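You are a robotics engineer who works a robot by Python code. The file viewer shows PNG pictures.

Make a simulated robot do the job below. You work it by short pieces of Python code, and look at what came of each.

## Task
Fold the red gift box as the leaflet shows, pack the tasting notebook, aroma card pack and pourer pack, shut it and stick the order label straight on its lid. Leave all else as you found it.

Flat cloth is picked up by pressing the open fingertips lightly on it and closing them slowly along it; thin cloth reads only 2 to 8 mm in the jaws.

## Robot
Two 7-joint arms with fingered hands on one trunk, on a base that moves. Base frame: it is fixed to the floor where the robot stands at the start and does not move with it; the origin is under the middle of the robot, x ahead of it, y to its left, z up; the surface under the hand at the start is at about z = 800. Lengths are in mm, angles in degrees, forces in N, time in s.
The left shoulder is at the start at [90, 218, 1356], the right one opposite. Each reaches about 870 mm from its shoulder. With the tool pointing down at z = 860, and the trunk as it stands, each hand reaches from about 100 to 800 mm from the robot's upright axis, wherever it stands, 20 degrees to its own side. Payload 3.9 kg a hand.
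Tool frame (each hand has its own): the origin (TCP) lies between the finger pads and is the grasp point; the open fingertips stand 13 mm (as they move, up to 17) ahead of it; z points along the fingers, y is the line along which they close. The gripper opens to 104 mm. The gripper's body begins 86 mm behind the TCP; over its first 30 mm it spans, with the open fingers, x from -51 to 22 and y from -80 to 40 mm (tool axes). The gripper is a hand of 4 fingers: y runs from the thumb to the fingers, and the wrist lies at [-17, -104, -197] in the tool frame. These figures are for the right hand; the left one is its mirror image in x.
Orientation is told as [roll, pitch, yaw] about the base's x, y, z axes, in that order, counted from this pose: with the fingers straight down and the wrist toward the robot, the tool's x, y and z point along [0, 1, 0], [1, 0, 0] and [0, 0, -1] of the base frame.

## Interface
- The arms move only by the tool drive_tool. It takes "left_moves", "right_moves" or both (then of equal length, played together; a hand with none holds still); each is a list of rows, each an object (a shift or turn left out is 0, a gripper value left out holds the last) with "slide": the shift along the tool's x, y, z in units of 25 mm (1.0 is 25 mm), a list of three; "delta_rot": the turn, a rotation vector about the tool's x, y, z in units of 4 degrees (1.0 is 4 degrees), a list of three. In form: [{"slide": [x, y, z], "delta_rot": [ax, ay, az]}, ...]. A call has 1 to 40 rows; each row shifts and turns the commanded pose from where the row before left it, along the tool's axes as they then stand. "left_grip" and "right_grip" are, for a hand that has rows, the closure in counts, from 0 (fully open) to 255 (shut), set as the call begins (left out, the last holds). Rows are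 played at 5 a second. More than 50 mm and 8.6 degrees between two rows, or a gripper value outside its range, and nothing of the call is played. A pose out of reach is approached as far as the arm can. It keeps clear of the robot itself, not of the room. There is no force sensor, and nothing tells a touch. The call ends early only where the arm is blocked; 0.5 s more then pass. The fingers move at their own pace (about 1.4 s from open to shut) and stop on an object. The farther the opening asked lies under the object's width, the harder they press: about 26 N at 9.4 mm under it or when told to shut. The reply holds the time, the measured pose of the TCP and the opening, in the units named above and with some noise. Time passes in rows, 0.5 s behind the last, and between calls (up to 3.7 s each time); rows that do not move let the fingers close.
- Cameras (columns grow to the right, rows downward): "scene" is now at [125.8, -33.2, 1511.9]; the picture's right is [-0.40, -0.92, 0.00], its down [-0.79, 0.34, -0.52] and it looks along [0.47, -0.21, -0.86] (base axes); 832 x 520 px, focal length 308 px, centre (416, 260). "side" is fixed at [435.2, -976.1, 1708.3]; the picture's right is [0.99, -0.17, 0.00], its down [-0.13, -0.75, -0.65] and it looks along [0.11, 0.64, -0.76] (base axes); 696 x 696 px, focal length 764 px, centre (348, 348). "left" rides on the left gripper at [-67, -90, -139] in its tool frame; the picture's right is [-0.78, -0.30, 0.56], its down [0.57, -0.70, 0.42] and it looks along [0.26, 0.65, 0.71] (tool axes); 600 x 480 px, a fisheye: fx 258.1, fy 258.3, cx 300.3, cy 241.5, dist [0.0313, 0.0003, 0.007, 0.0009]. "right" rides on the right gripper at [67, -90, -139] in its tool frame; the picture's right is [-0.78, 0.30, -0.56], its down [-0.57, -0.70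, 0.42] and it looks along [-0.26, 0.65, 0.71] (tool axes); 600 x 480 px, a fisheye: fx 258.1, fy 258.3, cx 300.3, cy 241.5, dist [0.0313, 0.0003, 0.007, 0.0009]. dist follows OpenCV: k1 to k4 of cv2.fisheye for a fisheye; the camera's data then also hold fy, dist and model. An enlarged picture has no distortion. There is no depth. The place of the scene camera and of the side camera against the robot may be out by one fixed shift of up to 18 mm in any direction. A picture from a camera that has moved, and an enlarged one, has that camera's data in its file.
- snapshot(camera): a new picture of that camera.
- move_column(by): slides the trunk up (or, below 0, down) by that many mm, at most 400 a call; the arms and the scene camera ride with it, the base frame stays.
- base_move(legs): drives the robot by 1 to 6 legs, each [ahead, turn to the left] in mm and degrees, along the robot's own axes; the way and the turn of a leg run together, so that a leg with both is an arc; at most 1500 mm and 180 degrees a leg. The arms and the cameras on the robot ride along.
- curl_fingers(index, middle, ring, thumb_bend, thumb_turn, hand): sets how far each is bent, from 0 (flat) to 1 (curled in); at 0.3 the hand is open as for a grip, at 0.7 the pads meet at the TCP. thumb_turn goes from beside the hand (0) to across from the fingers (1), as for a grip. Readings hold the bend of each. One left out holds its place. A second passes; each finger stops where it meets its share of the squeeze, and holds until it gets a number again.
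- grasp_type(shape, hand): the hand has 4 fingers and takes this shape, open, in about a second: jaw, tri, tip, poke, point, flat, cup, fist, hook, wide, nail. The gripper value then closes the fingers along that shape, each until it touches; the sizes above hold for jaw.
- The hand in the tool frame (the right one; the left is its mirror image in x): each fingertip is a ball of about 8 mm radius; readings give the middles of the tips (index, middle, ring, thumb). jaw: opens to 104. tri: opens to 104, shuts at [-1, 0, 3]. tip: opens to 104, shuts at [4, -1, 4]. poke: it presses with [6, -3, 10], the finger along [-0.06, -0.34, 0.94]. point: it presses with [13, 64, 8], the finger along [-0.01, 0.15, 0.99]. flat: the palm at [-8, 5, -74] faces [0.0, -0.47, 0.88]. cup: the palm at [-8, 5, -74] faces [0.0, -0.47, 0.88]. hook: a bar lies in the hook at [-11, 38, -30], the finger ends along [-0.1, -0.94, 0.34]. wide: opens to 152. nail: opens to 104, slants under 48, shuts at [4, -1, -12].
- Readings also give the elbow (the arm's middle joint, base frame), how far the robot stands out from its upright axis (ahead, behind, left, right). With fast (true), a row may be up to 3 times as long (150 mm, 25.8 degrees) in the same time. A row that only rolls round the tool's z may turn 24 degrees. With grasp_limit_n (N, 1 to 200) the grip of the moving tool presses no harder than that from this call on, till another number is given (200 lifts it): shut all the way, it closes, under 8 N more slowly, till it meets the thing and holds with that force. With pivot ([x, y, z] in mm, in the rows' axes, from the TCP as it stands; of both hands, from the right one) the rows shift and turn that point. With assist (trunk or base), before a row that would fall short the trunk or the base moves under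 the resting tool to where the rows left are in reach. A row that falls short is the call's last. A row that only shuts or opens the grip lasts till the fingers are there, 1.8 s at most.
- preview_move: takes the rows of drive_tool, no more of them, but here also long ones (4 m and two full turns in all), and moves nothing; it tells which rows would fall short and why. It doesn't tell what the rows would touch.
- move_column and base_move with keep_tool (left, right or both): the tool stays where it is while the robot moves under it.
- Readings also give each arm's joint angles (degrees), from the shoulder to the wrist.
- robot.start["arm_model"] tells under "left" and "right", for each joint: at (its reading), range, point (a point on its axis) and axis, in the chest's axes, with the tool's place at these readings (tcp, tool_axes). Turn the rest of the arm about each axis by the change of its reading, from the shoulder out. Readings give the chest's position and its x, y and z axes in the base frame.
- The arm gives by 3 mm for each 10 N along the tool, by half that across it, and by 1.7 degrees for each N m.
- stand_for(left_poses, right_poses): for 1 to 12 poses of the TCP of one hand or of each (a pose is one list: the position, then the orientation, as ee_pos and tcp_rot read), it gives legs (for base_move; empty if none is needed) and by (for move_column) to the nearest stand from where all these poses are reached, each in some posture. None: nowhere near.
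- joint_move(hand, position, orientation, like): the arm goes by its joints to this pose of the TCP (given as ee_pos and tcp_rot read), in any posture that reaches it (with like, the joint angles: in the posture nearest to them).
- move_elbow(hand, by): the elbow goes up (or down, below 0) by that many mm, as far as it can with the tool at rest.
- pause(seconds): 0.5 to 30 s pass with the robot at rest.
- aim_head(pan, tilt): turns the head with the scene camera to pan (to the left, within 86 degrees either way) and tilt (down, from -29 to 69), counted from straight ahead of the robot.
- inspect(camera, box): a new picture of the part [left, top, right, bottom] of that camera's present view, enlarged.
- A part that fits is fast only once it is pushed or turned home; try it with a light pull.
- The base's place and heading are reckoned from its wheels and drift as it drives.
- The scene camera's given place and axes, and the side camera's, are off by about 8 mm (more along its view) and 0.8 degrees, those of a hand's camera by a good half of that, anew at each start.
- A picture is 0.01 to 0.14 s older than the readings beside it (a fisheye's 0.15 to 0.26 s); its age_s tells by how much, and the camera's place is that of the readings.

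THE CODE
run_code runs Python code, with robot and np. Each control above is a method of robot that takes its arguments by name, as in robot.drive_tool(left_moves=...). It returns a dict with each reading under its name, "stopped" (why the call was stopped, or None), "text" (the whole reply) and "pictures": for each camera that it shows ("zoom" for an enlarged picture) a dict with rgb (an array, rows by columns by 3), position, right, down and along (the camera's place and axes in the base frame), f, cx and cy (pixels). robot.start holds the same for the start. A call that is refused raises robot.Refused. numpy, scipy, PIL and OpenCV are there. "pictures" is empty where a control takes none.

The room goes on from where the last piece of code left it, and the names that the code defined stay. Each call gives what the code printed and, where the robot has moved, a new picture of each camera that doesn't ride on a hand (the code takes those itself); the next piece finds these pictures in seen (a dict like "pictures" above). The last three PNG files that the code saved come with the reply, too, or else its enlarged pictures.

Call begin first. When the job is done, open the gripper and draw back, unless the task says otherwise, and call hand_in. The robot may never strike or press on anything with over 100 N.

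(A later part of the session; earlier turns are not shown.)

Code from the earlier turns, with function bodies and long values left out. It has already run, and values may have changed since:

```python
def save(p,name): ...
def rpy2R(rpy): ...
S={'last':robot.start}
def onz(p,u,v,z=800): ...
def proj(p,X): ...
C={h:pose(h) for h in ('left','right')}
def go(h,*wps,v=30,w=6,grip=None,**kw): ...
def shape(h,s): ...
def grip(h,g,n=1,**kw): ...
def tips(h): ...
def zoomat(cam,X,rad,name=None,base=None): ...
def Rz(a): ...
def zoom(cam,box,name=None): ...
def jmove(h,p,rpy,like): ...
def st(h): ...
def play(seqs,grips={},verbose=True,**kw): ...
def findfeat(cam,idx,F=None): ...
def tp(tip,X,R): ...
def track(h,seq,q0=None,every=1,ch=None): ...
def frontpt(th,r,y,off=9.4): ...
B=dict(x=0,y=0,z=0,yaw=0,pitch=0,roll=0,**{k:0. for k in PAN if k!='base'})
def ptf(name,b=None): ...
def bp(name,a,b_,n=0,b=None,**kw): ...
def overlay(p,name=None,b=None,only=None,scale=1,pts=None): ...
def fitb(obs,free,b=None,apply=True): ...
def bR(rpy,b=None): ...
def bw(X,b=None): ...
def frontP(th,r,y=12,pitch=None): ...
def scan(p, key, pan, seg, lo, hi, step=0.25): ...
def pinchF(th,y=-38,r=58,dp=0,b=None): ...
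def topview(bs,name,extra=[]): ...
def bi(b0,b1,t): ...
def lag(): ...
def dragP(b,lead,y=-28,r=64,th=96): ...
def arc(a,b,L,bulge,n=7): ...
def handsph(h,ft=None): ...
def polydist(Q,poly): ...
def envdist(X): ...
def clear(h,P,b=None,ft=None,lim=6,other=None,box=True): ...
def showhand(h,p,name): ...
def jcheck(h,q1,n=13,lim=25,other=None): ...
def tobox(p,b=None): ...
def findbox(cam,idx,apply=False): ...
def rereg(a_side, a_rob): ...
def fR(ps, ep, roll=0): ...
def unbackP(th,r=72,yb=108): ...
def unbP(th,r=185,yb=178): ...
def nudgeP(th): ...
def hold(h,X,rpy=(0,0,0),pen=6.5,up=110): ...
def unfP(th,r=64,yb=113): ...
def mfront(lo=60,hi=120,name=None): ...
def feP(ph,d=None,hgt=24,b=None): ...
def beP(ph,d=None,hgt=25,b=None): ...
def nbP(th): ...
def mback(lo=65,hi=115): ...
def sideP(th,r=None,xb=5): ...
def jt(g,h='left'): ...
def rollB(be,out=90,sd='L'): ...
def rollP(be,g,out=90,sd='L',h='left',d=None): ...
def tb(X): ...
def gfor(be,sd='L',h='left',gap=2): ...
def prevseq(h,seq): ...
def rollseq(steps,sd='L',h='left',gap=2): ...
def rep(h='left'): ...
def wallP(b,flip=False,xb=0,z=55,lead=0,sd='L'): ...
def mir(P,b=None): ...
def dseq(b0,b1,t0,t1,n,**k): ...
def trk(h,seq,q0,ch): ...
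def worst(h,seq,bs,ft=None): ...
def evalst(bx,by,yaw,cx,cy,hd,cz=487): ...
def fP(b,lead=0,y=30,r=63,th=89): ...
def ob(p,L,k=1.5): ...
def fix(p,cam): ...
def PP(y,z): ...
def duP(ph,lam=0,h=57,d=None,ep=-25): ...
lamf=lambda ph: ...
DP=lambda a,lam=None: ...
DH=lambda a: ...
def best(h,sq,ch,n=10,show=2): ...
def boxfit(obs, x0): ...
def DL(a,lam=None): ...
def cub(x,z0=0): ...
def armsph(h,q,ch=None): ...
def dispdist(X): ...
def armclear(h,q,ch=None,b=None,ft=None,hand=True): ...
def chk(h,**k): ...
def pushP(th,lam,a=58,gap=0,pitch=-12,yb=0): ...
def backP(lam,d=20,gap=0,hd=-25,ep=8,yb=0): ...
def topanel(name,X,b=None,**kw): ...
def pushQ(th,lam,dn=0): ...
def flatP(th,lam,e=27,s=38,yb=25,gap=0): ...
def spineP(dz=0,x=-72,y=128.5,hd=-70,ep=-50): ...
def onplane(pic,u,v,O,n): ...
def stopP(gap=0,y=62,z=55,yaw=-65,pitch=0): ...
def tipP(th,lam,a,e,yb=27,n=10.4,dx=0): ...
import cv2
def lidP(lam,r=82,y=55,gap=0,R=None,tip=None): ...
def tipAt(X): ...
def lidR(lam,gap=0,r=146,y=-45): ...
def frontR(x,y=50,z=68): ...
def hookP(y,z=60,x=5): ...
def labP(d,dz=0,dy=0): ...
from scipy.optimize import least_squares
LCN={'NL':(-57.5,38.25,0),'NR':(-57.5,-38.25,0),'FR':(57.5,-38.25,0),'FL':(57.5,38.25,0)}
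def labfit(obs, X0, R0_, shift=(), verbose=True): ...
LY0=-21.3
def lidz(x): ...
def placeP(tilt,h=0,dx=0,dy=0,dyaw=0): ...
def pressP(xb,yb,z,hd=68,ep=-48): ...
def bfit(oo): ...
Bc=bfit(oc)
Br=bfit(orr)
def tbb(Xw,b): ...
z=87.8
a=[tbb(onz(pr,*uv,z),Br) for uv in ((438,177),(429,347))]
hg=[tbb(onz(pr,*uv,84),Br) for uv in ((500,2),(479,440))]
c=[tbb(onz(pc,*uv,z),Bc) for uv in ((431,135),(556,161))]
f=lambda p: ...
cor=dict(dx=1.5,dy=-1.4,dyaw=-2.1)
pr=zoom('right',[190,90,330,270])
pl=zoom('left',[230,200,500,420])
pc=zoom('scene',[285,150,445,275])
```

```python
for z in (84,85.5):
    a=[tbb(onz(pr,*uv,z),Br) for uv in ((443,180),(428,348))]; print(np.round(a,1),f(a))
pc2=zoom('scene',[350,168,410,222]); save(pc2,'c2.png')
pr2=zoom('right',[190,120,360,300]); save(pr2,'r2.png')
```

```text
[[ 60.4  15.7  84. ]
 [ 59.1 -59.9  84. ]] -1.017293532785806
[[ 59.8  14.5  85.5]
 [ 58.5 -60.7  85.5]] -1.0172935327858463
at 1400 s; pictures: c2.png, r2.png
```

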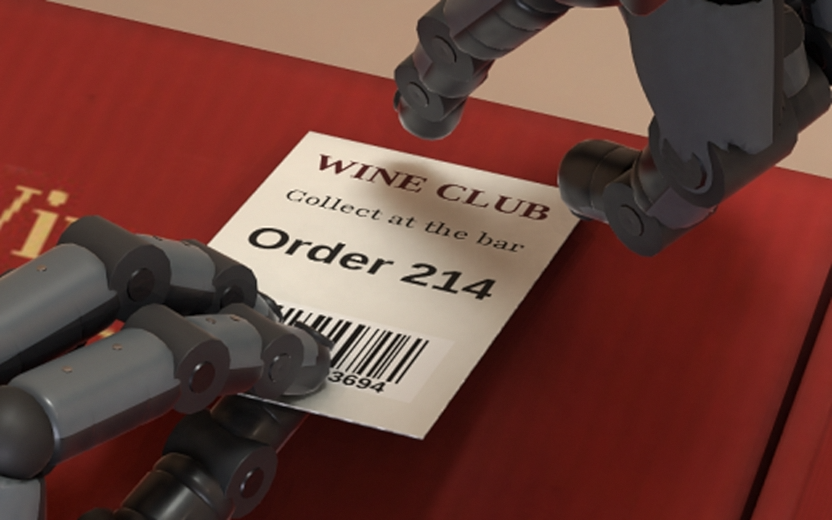

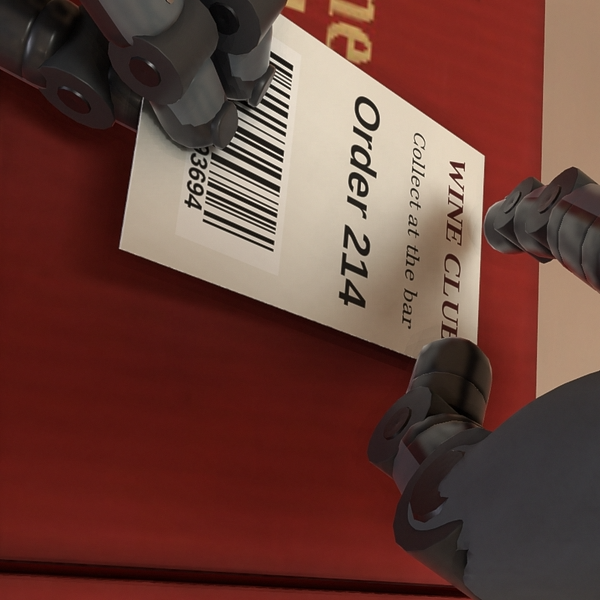

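```python
def edgepts(pic,p0,p1,n=12,half=8,ch=2):
    im=pic['rgb'].astype(np.float32); g=im[:,:,1] if ch==1 else im[:,:,2]
    p0=np.array(p0,float);p1=np.array(p1,float); d=(p1-p0)/np.linalg.norm(p1-p0); nn=np.array([-d[1],d[0]]); out=[]
    for s in np.linspace(0,1,n):
        c=p0+(p1-p0)*s; ts=np.arange(-half,half+.01,0.25)
        xy=(c[None]+ts[:,None]*nn[None]).astype(np.float32)
        v=np.mean([cv2.remap(g,(xy[:,0]+k*d[0]).astype(np.float32)[None],(xy[:,1]+k*d[1]).astype(np.float32)[None],cv2.INTER_LINEAR)[0] for k in (-2,-1,0,1,2)],0)
        dv=np.abs(np.gradient(v)); w=dv*(dv>0.5*dv.max()); out.append(c+nn*(ts@w)/w.sum())
    return np.array(out)
def line3(pic,pts,z,b):
    P=np.array([tbb(onz(pic,u,v,z),b) for u,v in pts])[:,:2]; c=P.mean(0); u,s,vt=np.linalg.svd(P-c); d=vt[0]
    ang=(np.degrees(np.arctan2(d[1],d[0]))+45)%90-45
    return np.round(c,1),round(ang,2),round(float(s[1]/np.sqrt(len(P))),2)
e1=np.vstack([edgepts(pr2,(484,162),(483,195),4,5),edgepts(pr2,(480,262),(477,335),6,5)])
e2=np.vstack([edgepts(pr2,(546,8),(542,165),6,6),edgepts(pr2,(539,285),(537,385),5,6)])
print('right cam label',line3(pr2,e1,84,B),'hinge',line3(pr2,e2,84,B))
e1=edgepts(pc2,(318,133),(545,184),10,6); e2=np.vstack([edgepts(pc2,(40,4),(380,76),8,6),edgepts(pc2,(505,104),(630,131),4,6)])
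print('scene label',line3(pc2,e1,84,Bc),'hinge',line3(pc2,e2,84,Bc))
pl=zoom('left',[230,200,500,420]); save(pl,'l1.png')
```

```text
right cam label (array([ 60.1, -16.2]), np.float64(-0.03), 0.02) hinge (array([82.2,  8.7]), np.float64(-0.01), 0.04)
scene label (array([ 61.2, -15.2]), np.float64(-0.14), 0.02) hinge (array([83.5, 20.5]), np.float64(-0.32), 0.06)
at 1400 s; pictures: l1.png
```

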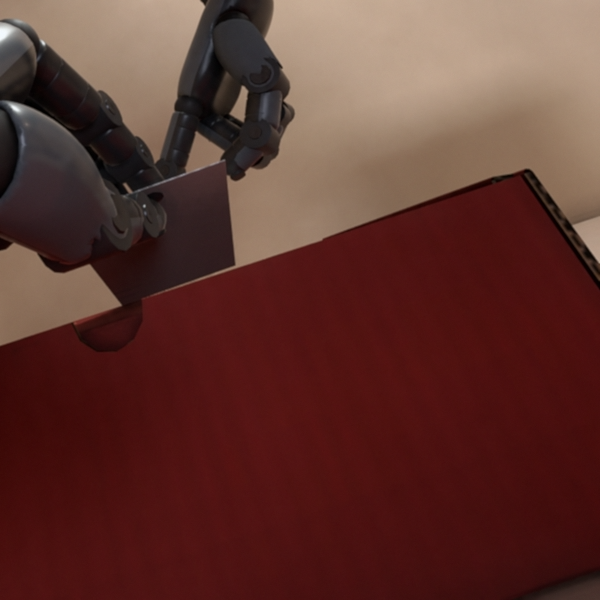

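```python
go('right',pressP(49.5,LY0,99,hd=62,ep=-62),v=3,verbose=False)
go('right',pressP(49.5,LY0,90,hd=62,ep=-62),v=1.5)
print(np.round(tb(tips('right')[0]),1),np.round([tb(t) for t in tips('left')],1),S['last']['left_gripper_width'])
pr2=zoom('right',[190,120,360,300]); save(pr2,'r2.png')
pl=zoom('left',[230,200,500,420]); save(pl,'l1.png')
```

```text
right [116.4 -27.5 102.1] [-0.1 19.5 61.9] err [2.  1.5 1.5] [ 0.4 -0.3 -0.1] w 50.3 | q [58, 1, -59, 63, 50, -73, 3] elb [-105. -336.  339.] t 1402.8
[ 52.5 -20.6  93.5] [[-36.  -23.4 125.4]
 [-27.9  -7.2 122.2]
 [-84.   36.6 128.3]
 [-37.8 -17.5 112.1]] 0.0
at 1403 s; pictures: scene, side, r2.png, l1.png
```

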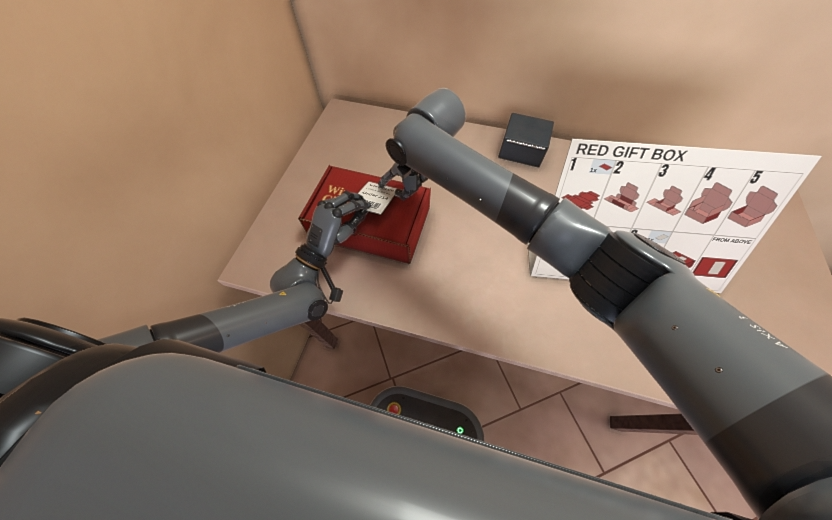

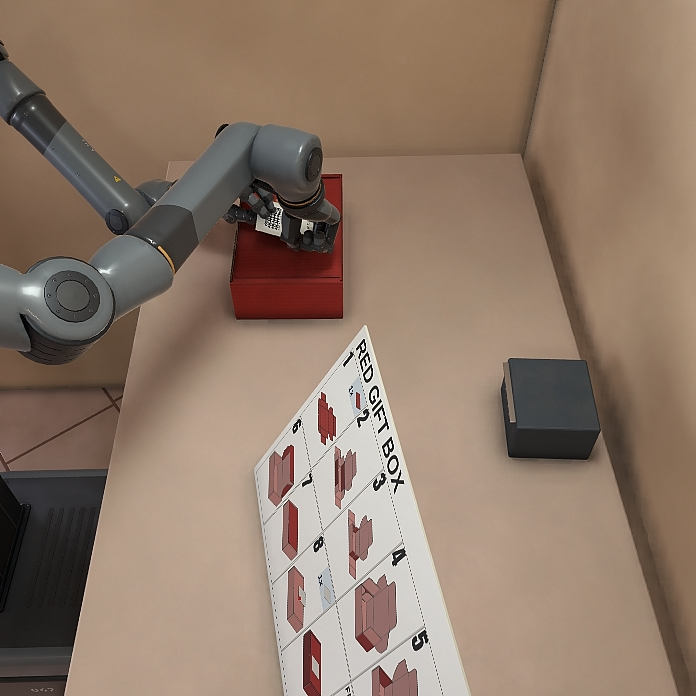

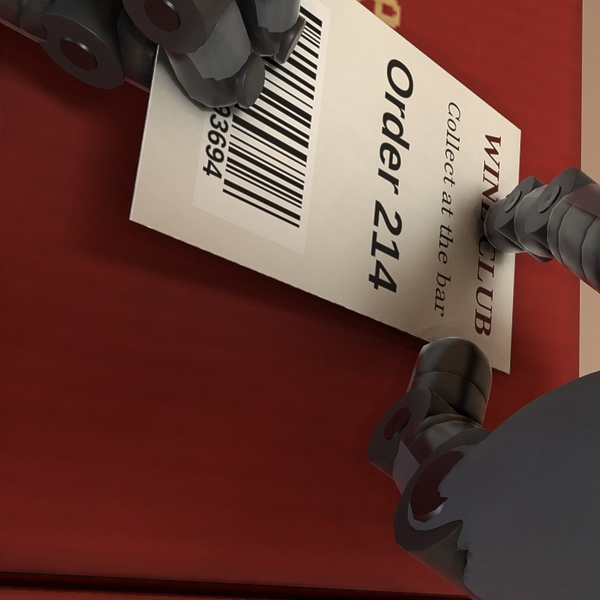

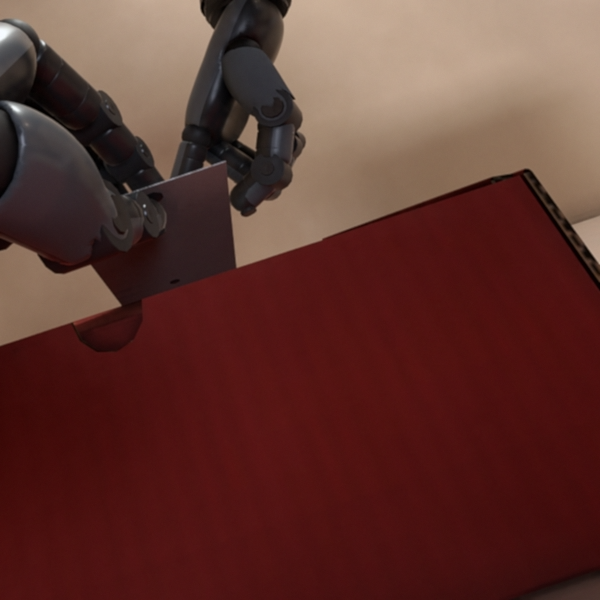

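```python
def labang(pic,a0,a1,a2,a3,h0,h1):
    e1=np.vstack([edgepts(pic,a0,a1,3,6),edgepts(pic,a2,a3,6,6)]); e2=edgepts(pic,h0,h1,6,6)
    print('label',line3(pic,e1,84,B),'hinge',line3(pic,e2,84,B))
labang(pr2,(520,138),(519,170),(515,270),(511,365),(583,10),(581,150))
grip('left',222,n=4)
print(np.round([tb(t) for t in tips('left')],1),S['last']['left_gripper_width'])
pr2=zoom('right',[190,120,360,300]); save(pr2,'r2.png')
pl=zoom('left',[230,200,500,420]); save(pl,'l1.png')
```

```text
label (array([ 60.7, -24.5]), np.float64(-1.24), 0.03) hinge (array([84.4, 43.6]), np.float64(-0.12), 0.04)
[[-31.9 -23.4 134.7]
 [-24.8  -6.9 131.7]
 [-75.5  32.8 122.9]
 [-39.4 -17.2 105.9]] 13.0
at 1405 s; pictures: scene, side, r2.png, l1.png
```

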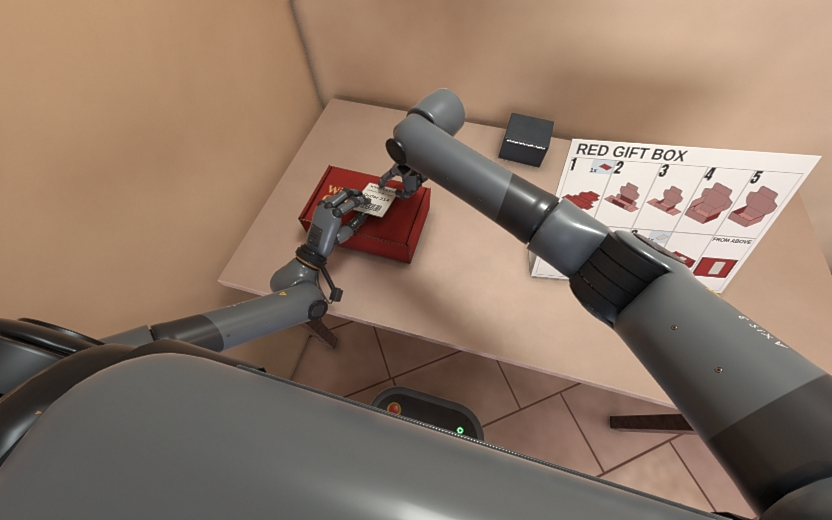

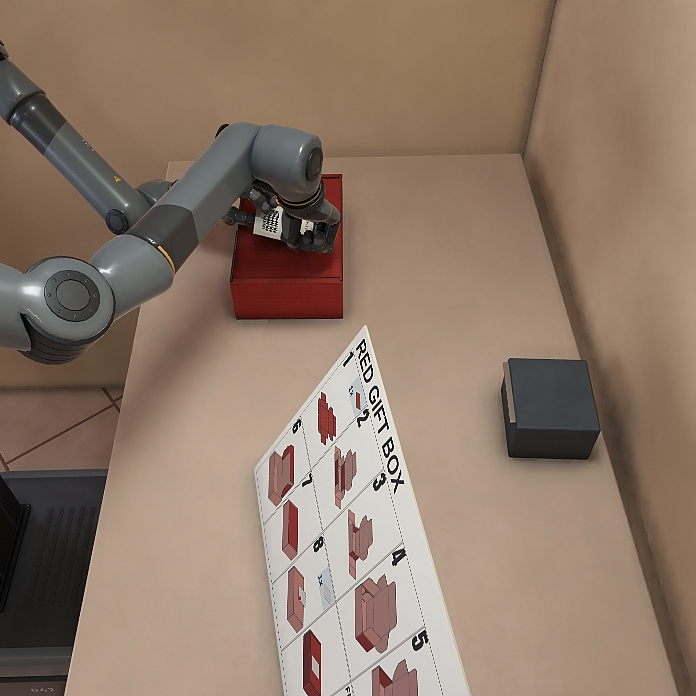

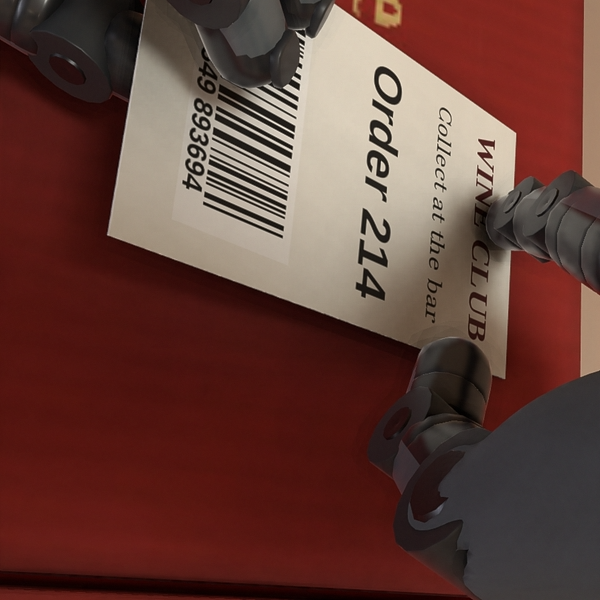

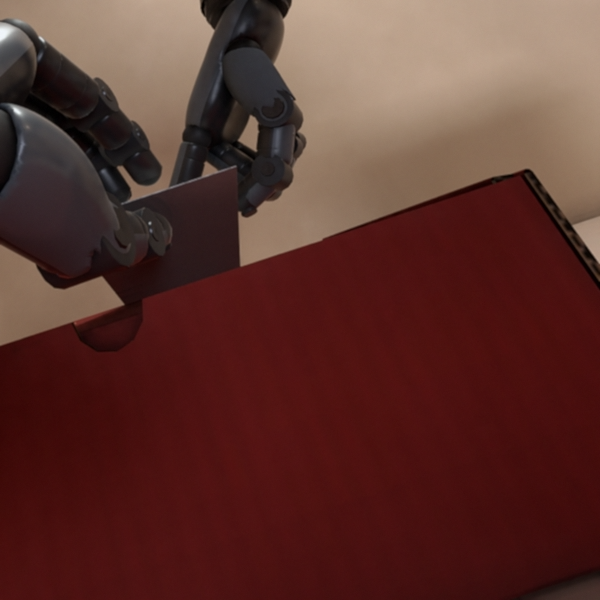

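```python
labang(pr2,(515,140),(514,172),(510,272),(506,368),(583,10),(581,150))
P=C['left']
go('left',(P[0]+np.array([0,-2.2,0]),P[1]),v=1)
go('right',pressP(49.5,LY0,89,hd=62,ep=-62),v=1,verbose=False)
pr2=zoom('right',[190,120,360,300]); save(pr2,'r2.png')
labang(pr2,(515,140),(514,172),(511,272),(507,368),(583,10),(581,150))
```

```text
label (array([ 59.6, -26.3]), np.float64(-0.9), 0.03) hinge (array([84.8, 42.2]), np.float64(0.06), 0.04)
left [ 57.5  68.7 120.1] [-35.1 -71.3  11.5] err [-1.3 -0.2 -0.4] [-0.3  0.1  0.1] w 13.0 | q [-10, 53, -42, 101, 55, 56, -8] elb [-395.  259.  290.] t 1406.0
label (array([ 55.2, -27.3]), np.float64(-0.52), 0.03) hinge (array([82.4, 41.2]), np.float64(0.12), 0.05)
at 1407 s; pictures: scene, side, r2.png
```

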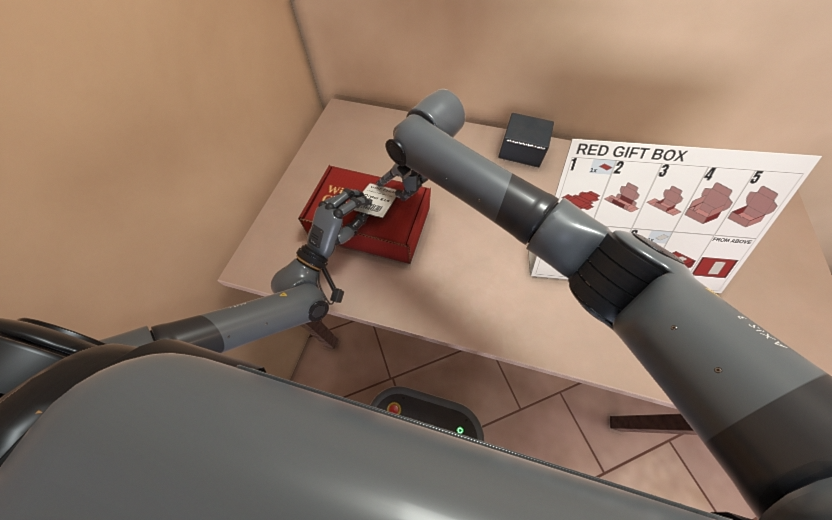

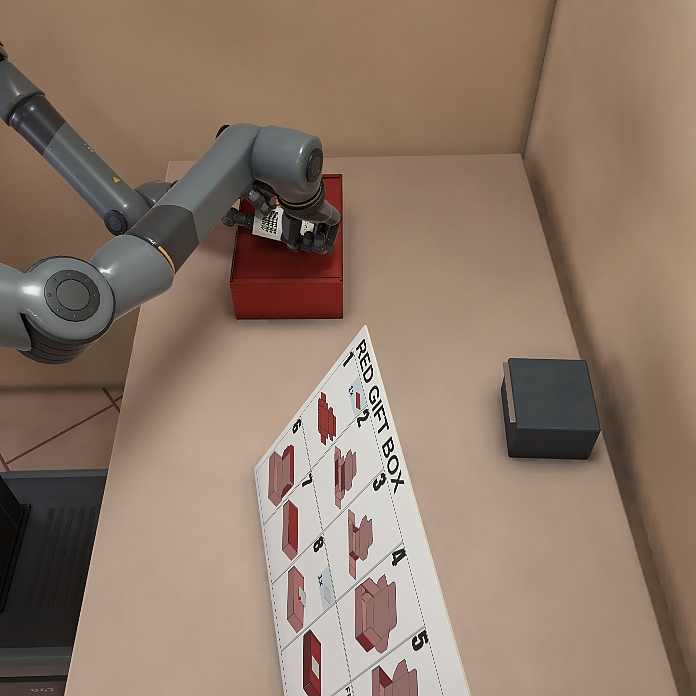

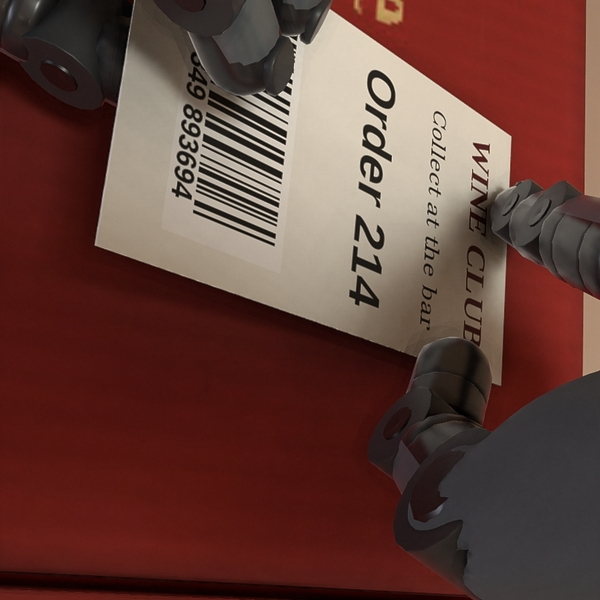

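```python
P=C['left']
go('left',(P[0]+np.array([-34,-1,0]),P[1]),v=6)
print(np.round(tb(tips('right')[0]),1))
pr2=zoom('right',[170,110,360,320]); save(pr2,'r2.png')
pc=zoom('scene',[285,150,445,275]); save(pc,'c1.png')
```

```text
left [ 23.   66.6 120.6] [-35.  -71.2  11.5] err [-1.8 -1.3  0.1] [-0.3  0.2  0.1] w 13.0 | q [-15, 55, -43, 105, 54, 59, -10] elb [-420.  265.  302.] t 1408.3
[ 50.8 -19.7  91.5]
at 1408 s; pictures: scene, side, r2.png, c1.png
```

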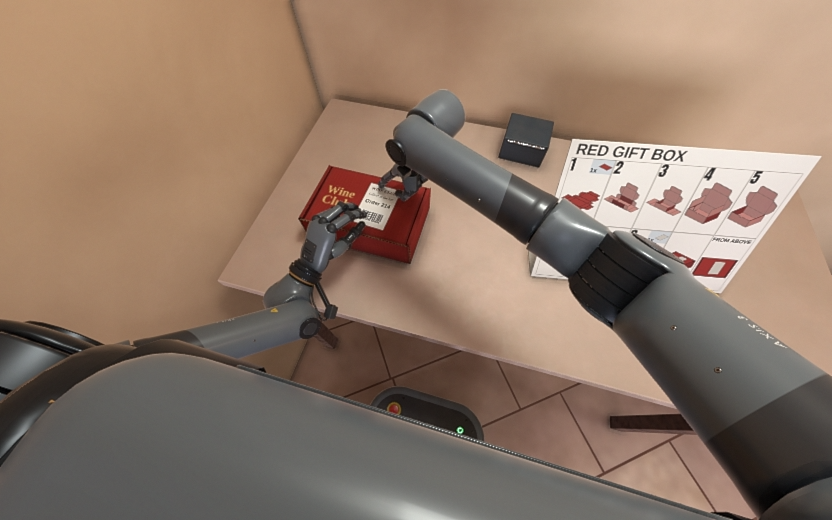

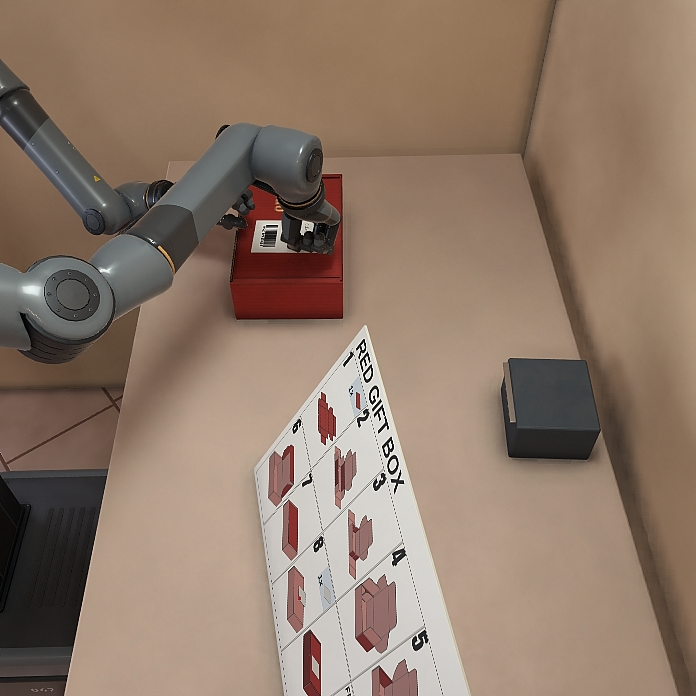

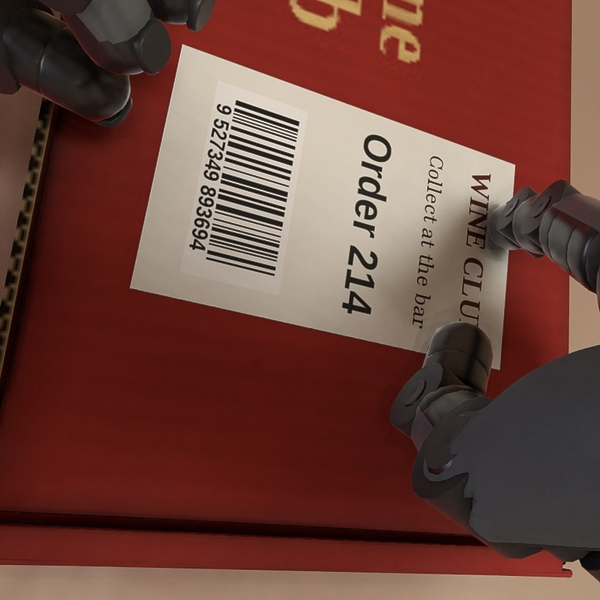

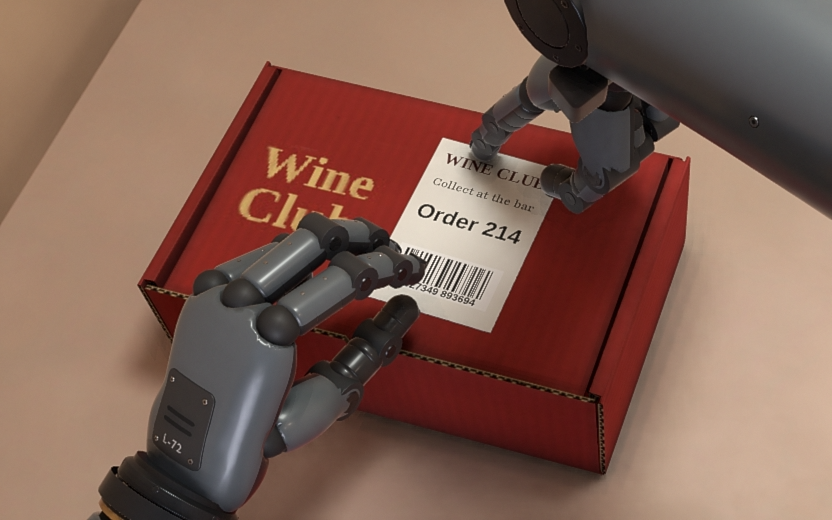

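```python
cs={'NL':(183,45),'NR':(130,288),'FL':(516,165),'FR':(499,370)}
Q={k:tbb(onz(pr2,*uv,81.2 if k[0]=='N' else 84.2),B) for k,uv in cs.items()}
print({k:np.round(v[:2],1) for k,v in Q.items()}, np.round(np.mean(list(Q.values()),0),1))
print('hinge',line3(pr2,edgepts(pr2,(572,10),(570,170),6,6),84,B),'right wall gap',np.round(tbb(onz(pr2,10,524,84.8),B),1),np.round(tbb(onz(pr2,480,545,84.8),B),1))
print('scene',[np.round(tbb(onz(pc,*uv,z),Bc),1) for uv,z in (((444,138),84.2),((491,333),81.2))])
```

```text
{'NL': array([-55.7,  15.3]), 'NR': array([-59.5, -60.6]), 'FL': array([58.6, 10.1]), 'FR': array([ 54.3, -66.2])} [ -0.6 -25.4  82.7]
hinge (array([82.6, 50. ]), np.float64(0.12), 0.05) right wall gap [ -76.5 -122.7   84.8] [  49.2 -122.7   84.8]
scene [array([58.7,  9. , 84.2]), array([-60. , -60.5,  81.2])]
at 1408 s; pictures: none, as the robot has not moved
```

```python
def labmeas(pic,cs,b=B):
    Q={k:tbb(onz(pic,*uv,81.2 if k[0]=='N' else 84.2),b)[:2] for k,uv in cs.items()}
    A=np.array([LCN[k][:2] for k in Q]); Pq=np.array(list(Q.values())); a0=A-A.mean(0); p0=Pq-Pq.mean(0)
    th=np.arctan2((a0[:,0]*p0[:,1]-a0[:,1]*p0[:,0]).sum(),(a0*p0).sum()); c=Pq.mean(0)-Rz(np.degrees(th))[:2,:2]@A.mean(0)
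    print('label centre',np.round(c,1),'yaw',round(np.degrees(th),2)); return c,np.degrees(th)
labmeas(pr2,cs)
go('right',pressP(50,LY0+4,89,hd=63.5,ep=-62),v=1,w=0.5)
print(np.round(tb(tips('right')[0]),1))
pr2=zoom('right',[170,110,360,320]); save(pr2,'r2.png')
pc=zoom('scene',[285,150,445,275]); save(pc,'c1.png')
```

```text
label centre [ -0.6 -25.4] yaw -2.8
right [119.3 -26.1 100.2] [-0.1 20.  63.1] err [ 1.9 -0.3  0.6] [-0.  -0.1 -0.4] w 50.8 | q [59, 0, -59, 60, 50, -73, 1] elb [-105. -330.  340.] t 1409.6
[ 52.7 -17.2  90.6]
at 1410 s; pictures: scene, side, r2.png, c1.png
```

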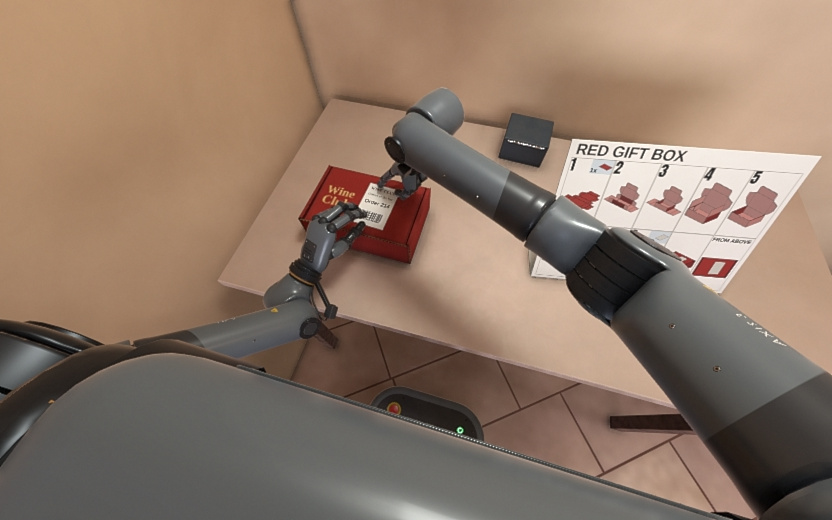

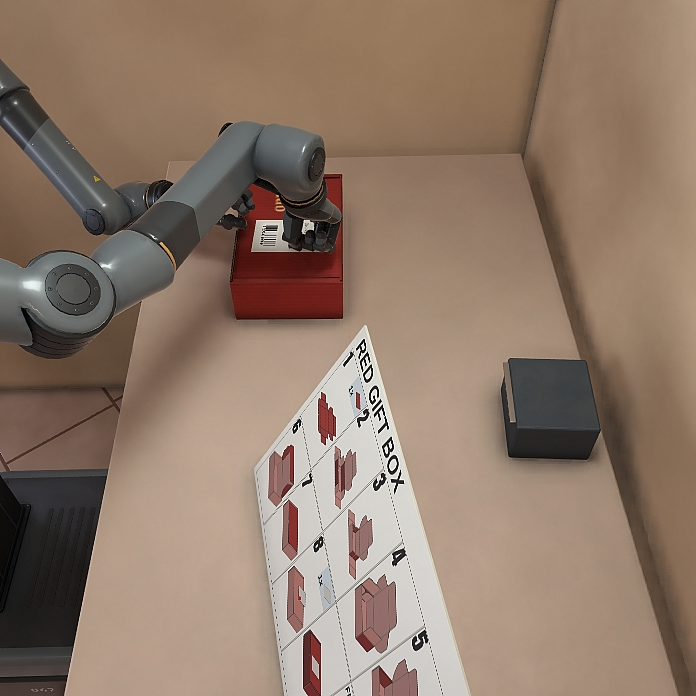

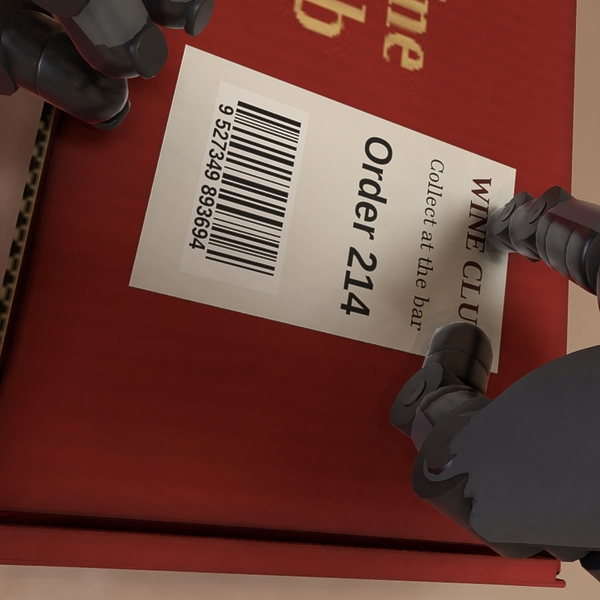

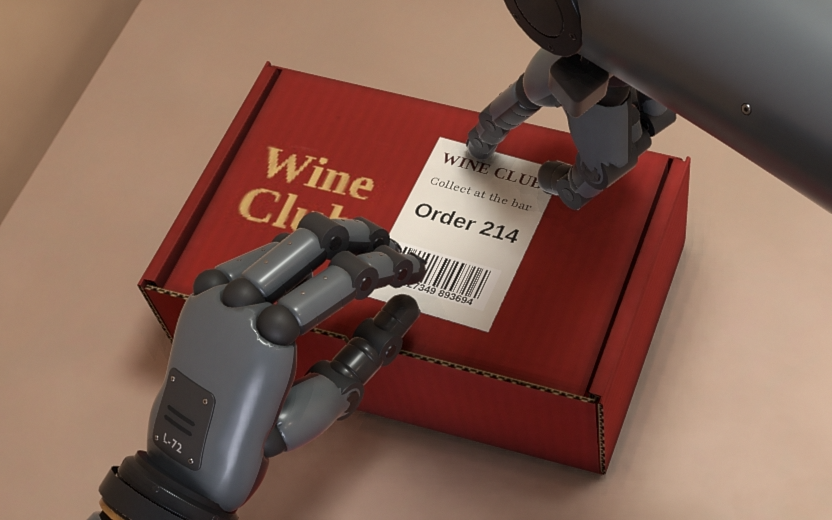

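```python
def labauto(pic,b,c0,th0,half=9,verbose=True):
    im=pic['rgb'].astype(np.float32); c=np.array(c0,float); th=th0
    def Wp(u,v,c,th):
        p=Rz(th)[:2,:2]@np.array([u,v])+c; return bw([p[0],p[1],lidz(p[0])+0.6],b)
    for it in range(2):
        rows=[]
        for (ua,va,ub,vb,nu,nv,dist) in [(-53,38.25,53,38.25,0,1,38.25),(-53,-38.25,53,-38.25,0,-1,38.25),(57.5,-34,57.5,34,1,0,57.5),(-57.5,-34,-57.5,34,-1,0,57.5)]:
            for s in np.linspace(0,1,22):
                u=ua+(ub-ua)*s; v=va+(vb-va)*s
                p=np.array(proj(pic,Wp(u,v,c,th))).ravel()[:2]; p2=np.array(proj(pic,Wp(u+nu,v+nv,c,th))).ravel()[:2]
                nn=(p2-p); k=np.linalg.norm(nn); nn/=k
                hh=(4.5 if it==0 else 2.2)*k; ts=np.linspace(-hh,hh,61); xy=(p[None]+ts[:,None]*nn[None]).astype(np.float32)
                val=cv2.remap(im,xy[:,0][None],xy[:,1][None],cv2.INTER_LINEAR)[0]
                i_,o_=val[:4].mean(0),val[-4:].mean(0)
                if not(i_[1]>110 and o_[0]>70 and o_[0]>2.2*o_[1]): continue
                g=val[:,1]; mid=(i_[1]+o_[1])/2; j=np.where((g[:-1]>=mid)&(g[1:]<mid))[0]
                if len(j)!=1: continue
                j=j[0]; t=ts[j]+(g[j]-mid)/(g[j]-g[j+1])*(ts[1]-ts[0]); e=p+t*nn
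                Xw=Wp(u,v,c,th); q=tbb(onz(pic,e[0],e[1],Xw[2]),b)[:2]; rows.append((q,nu,nv,dist))
        def res(x): return np.array([(Rz(-x[2])[:2,:2]@(q-x[:2]))@np.array([nu,nv])-dist-(x[3] if nu else x[4]) for q,nu,nv,dist in rows]+[0.3*x[3],0.3*x[4]])
        s=least_squares(res,[c[0],c[1],th,0,0],loss='soft_l1',f_scale=0.3); c=s.x[:2]; th=s.x[2]
    if verbose: print('label',np.round(c,1),'yaw',round(th,2),'n',len(rows),'rms',round(float(np.std(s.fun)),2),'size err',np.round(s.x[3:],1))
    return c,th
lc_,lt_=labauto(pc,Bc,(0,-24),-2.6)
labauto(pr2,B,(0,-24),-2.6)
go('right',pressP(50,LY0+7,89,hd=68,ep=-62),v=1,w=1)
print(np.round(tb(tips('right')[0]),1))
pr2=zoom('right',[170,110,360,320]); save(pr2,'r2.png')
pc=zoom('scene',[285,150,445,275]); save(pc,'c1.png')
lc_,lt_=labauto(pc,Bc,lc_+np.array([0,1.5]),lt_+1); labauto(pr2,B,lc_,lt_)
```

```text
label [ -0.2 -23.4] yaw -2.94 n 57 rms 0.05 size err [0.  0.1]
label [  0.  -23.9] yaw -2.53 n 69 rms 0.04 size err [-0.7 -0.4]
right [126.1 -23.3 100.2] [ 0.  19.9 67.8] err [1.2 1.5 0.6] [ 0.1 -0.  -0.2] w 50.8 | q [62, -2, -58, 56, 54, -71, -6] elb [-102. -325.  354.] t 1411.5
[ 51.7 -12.3  90.8]
label [ -0.4 -21.9] yaw -2.94 n 55 rms 0.06 size err [0.  0.1]
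label [  1.5 -23.2] yaw -2.25 n 66 rms 0.03 size err [-0.2 -0.1]
at 1412 s; pictures: scene, side, r2.png, c1.png
```

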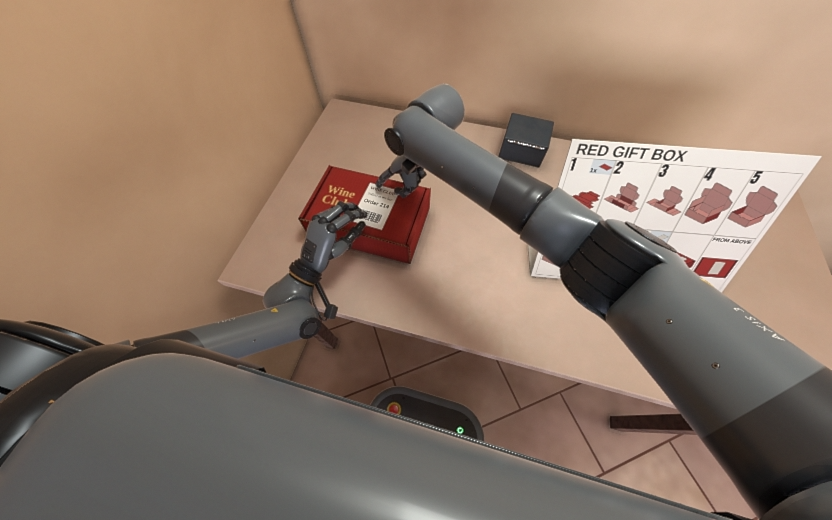

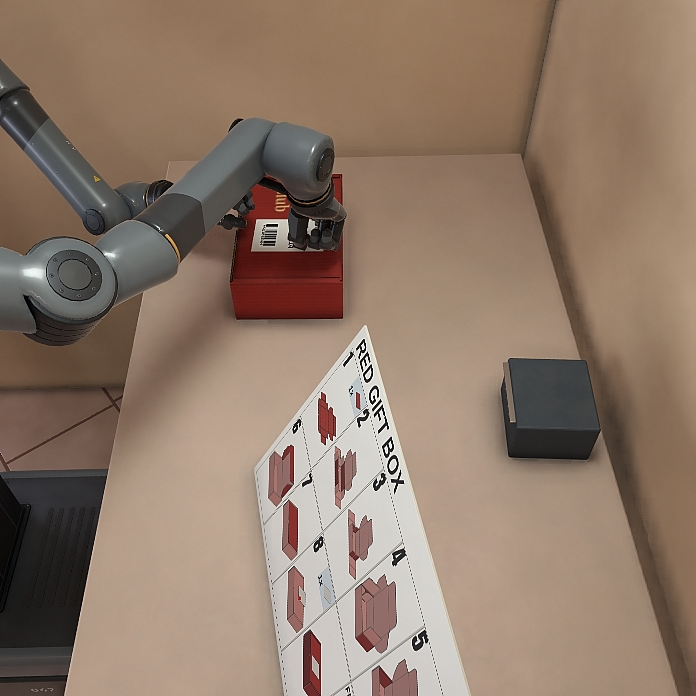

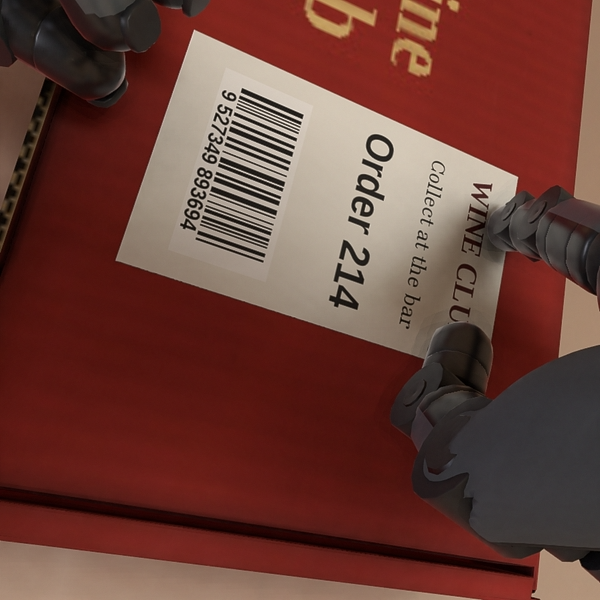

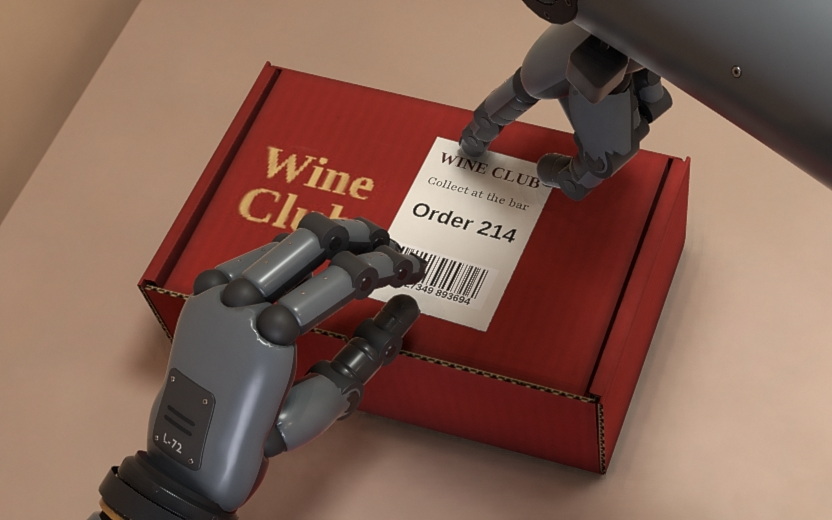

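```python
go('right',pressP(50,LY0+7,100,hd=68,ep=-62),v=2,w=1)
go('right',pressP(50,LY0,125,hd=62,ep=-62),v=8,w=3,verbose=False)
pc=zoom('scene',[285,150,445,275]); save(pc,'c1.png')
lc_,lt_=labauto(pc,Bc,lc_,lt_)
pr2=zoom('right',[170,110,360,320]); save(pr2,'r2.png'); labauto(pr2,B,lc_,lt_)
```

```text
right [125.8 -23.4 111.1] [ 0.1 19.9 67.7] err [0.9 1.3 0.5] [ 0.1  0.  -0.4] w 50.1 | q [62, -1, -58, 58, 54, -73, -5] elb [-100. -322.  351.] t 1413.0
label [ -0.4 -22. ] yaw -2.92 n 72 rms 0.05 size err [0.  0.1]
label [  0.4 -22.4] yaw -2.74 n 77 rms 0.02 size err [0.  0.2]
at 1414 s; pictures: scene, side, c1.png, r2.png
```

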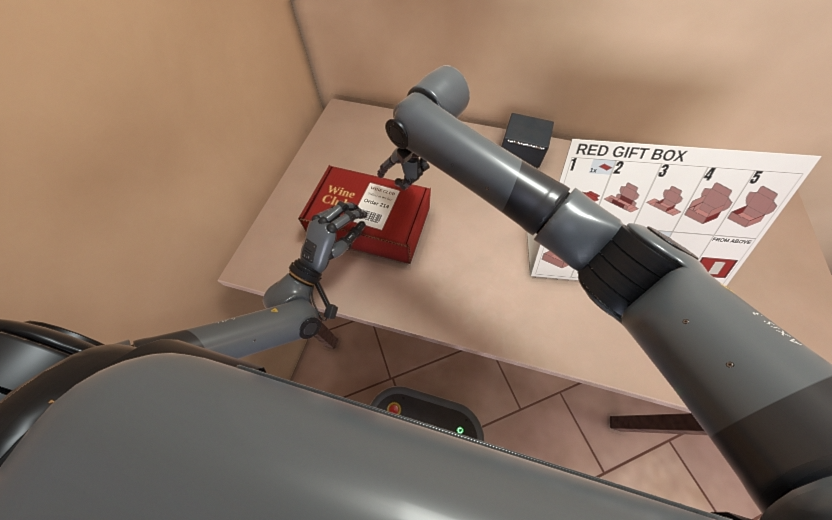

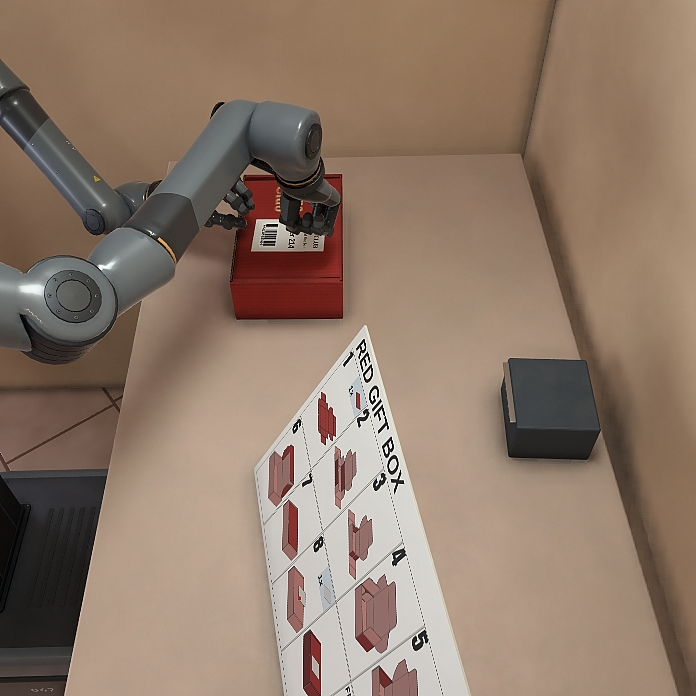

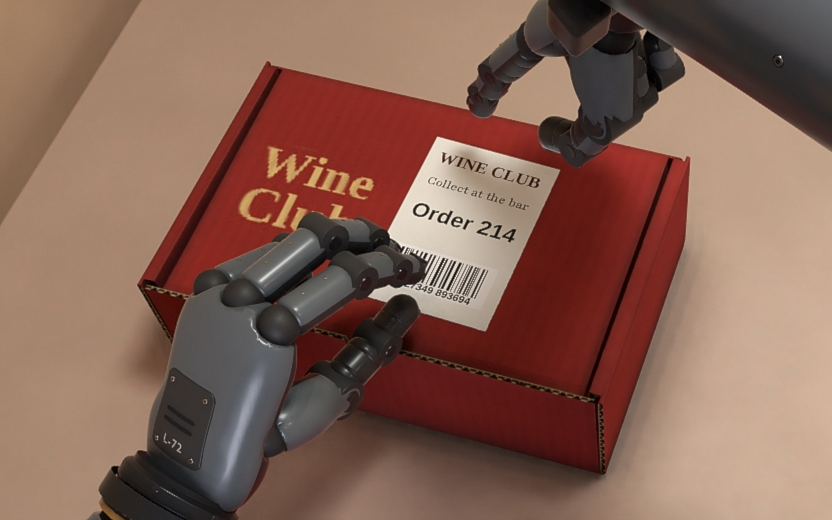

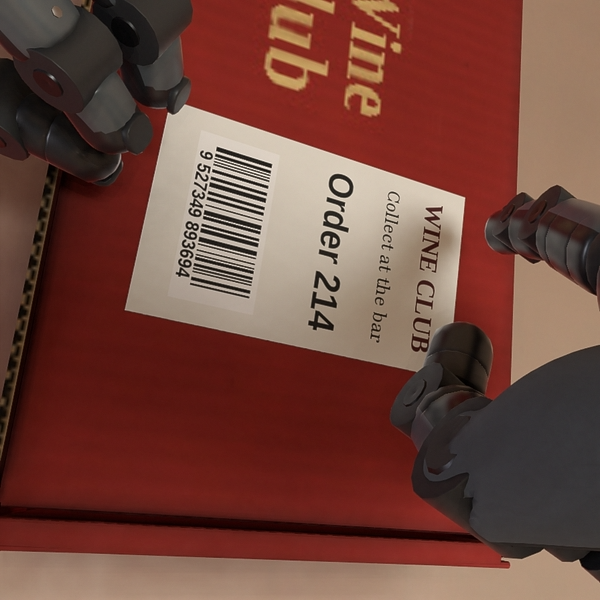

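```python
go('right',pressP(30,-150,200,hd=50,ep=-50),(np.array([15,-255,160.]),rpy2R([0,0,35])),v=20,w=5)
P=C['left']
go('left',(P[0]+np.array([-15,0,60]),P[1]),v=12,verbose=False)
shape('left','jaw')
Rt=Rz(B['yaw'])@rpy2R([0,0.5,-4])
def twP(z,yaw=-4,dy=0): return (bw([0.5,LY0-6+dy,z]),Rz(B['yaw'])@rpy2R([0,0.5,yaw]))
go('left',(np.array([50,66,190.]),rpy2R([0,-35,-8])),twP(150),v=12,w=4,grip=25,grasp_limit_n=200)
go('left',twP(108),v=8)
print(np.round([tb(t) for t in tips('left')],1))
pc=zoom('scene',[285,150,445,275]); save(pc,'c1.png')
ps=zoomat('side',bw([0,0,90]),130); save(ps,'s1.png')
```

```text
right [  16.6 -253.8  161.1] [-0.1 -0.2 34.9] err [1.6 1.2 1.1] [ 0.  -0.2 -0.1] w 50.1 | q [12, 44, -42, 134, 24, -72, 29] elb [-274. -587.  269.] t 1417.4
left [ 94.1  60.9 150. ] [-0.2  0.6 -4.6] err [-2.   1.1 -0. ] [-0.2  0.1 -0.1] w 91.9 | q [3, 16, -10, 119, 10, -83, 12] elb [-323.  115.  200.] t 1425.5
left [ 95.6  59.  108.3] [-0.2  0.5 -4.6] err [-0.5 -0.8  0.3] [-0.2  0.  -0.1] w 91.9 | q [0, 15, -11, 115, 9, -75, 12] elb [-338.  114.  203.] t 1427.1
[[ 52.2 -43.8 103.1]
 [ 56.3 -20.5 103.9]
 [ 56.6   2.2 106.4]
 [-54.9 -24.4 106.9]]
at 1427 s; pictures: scene, side, c1.png, s1.png
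```

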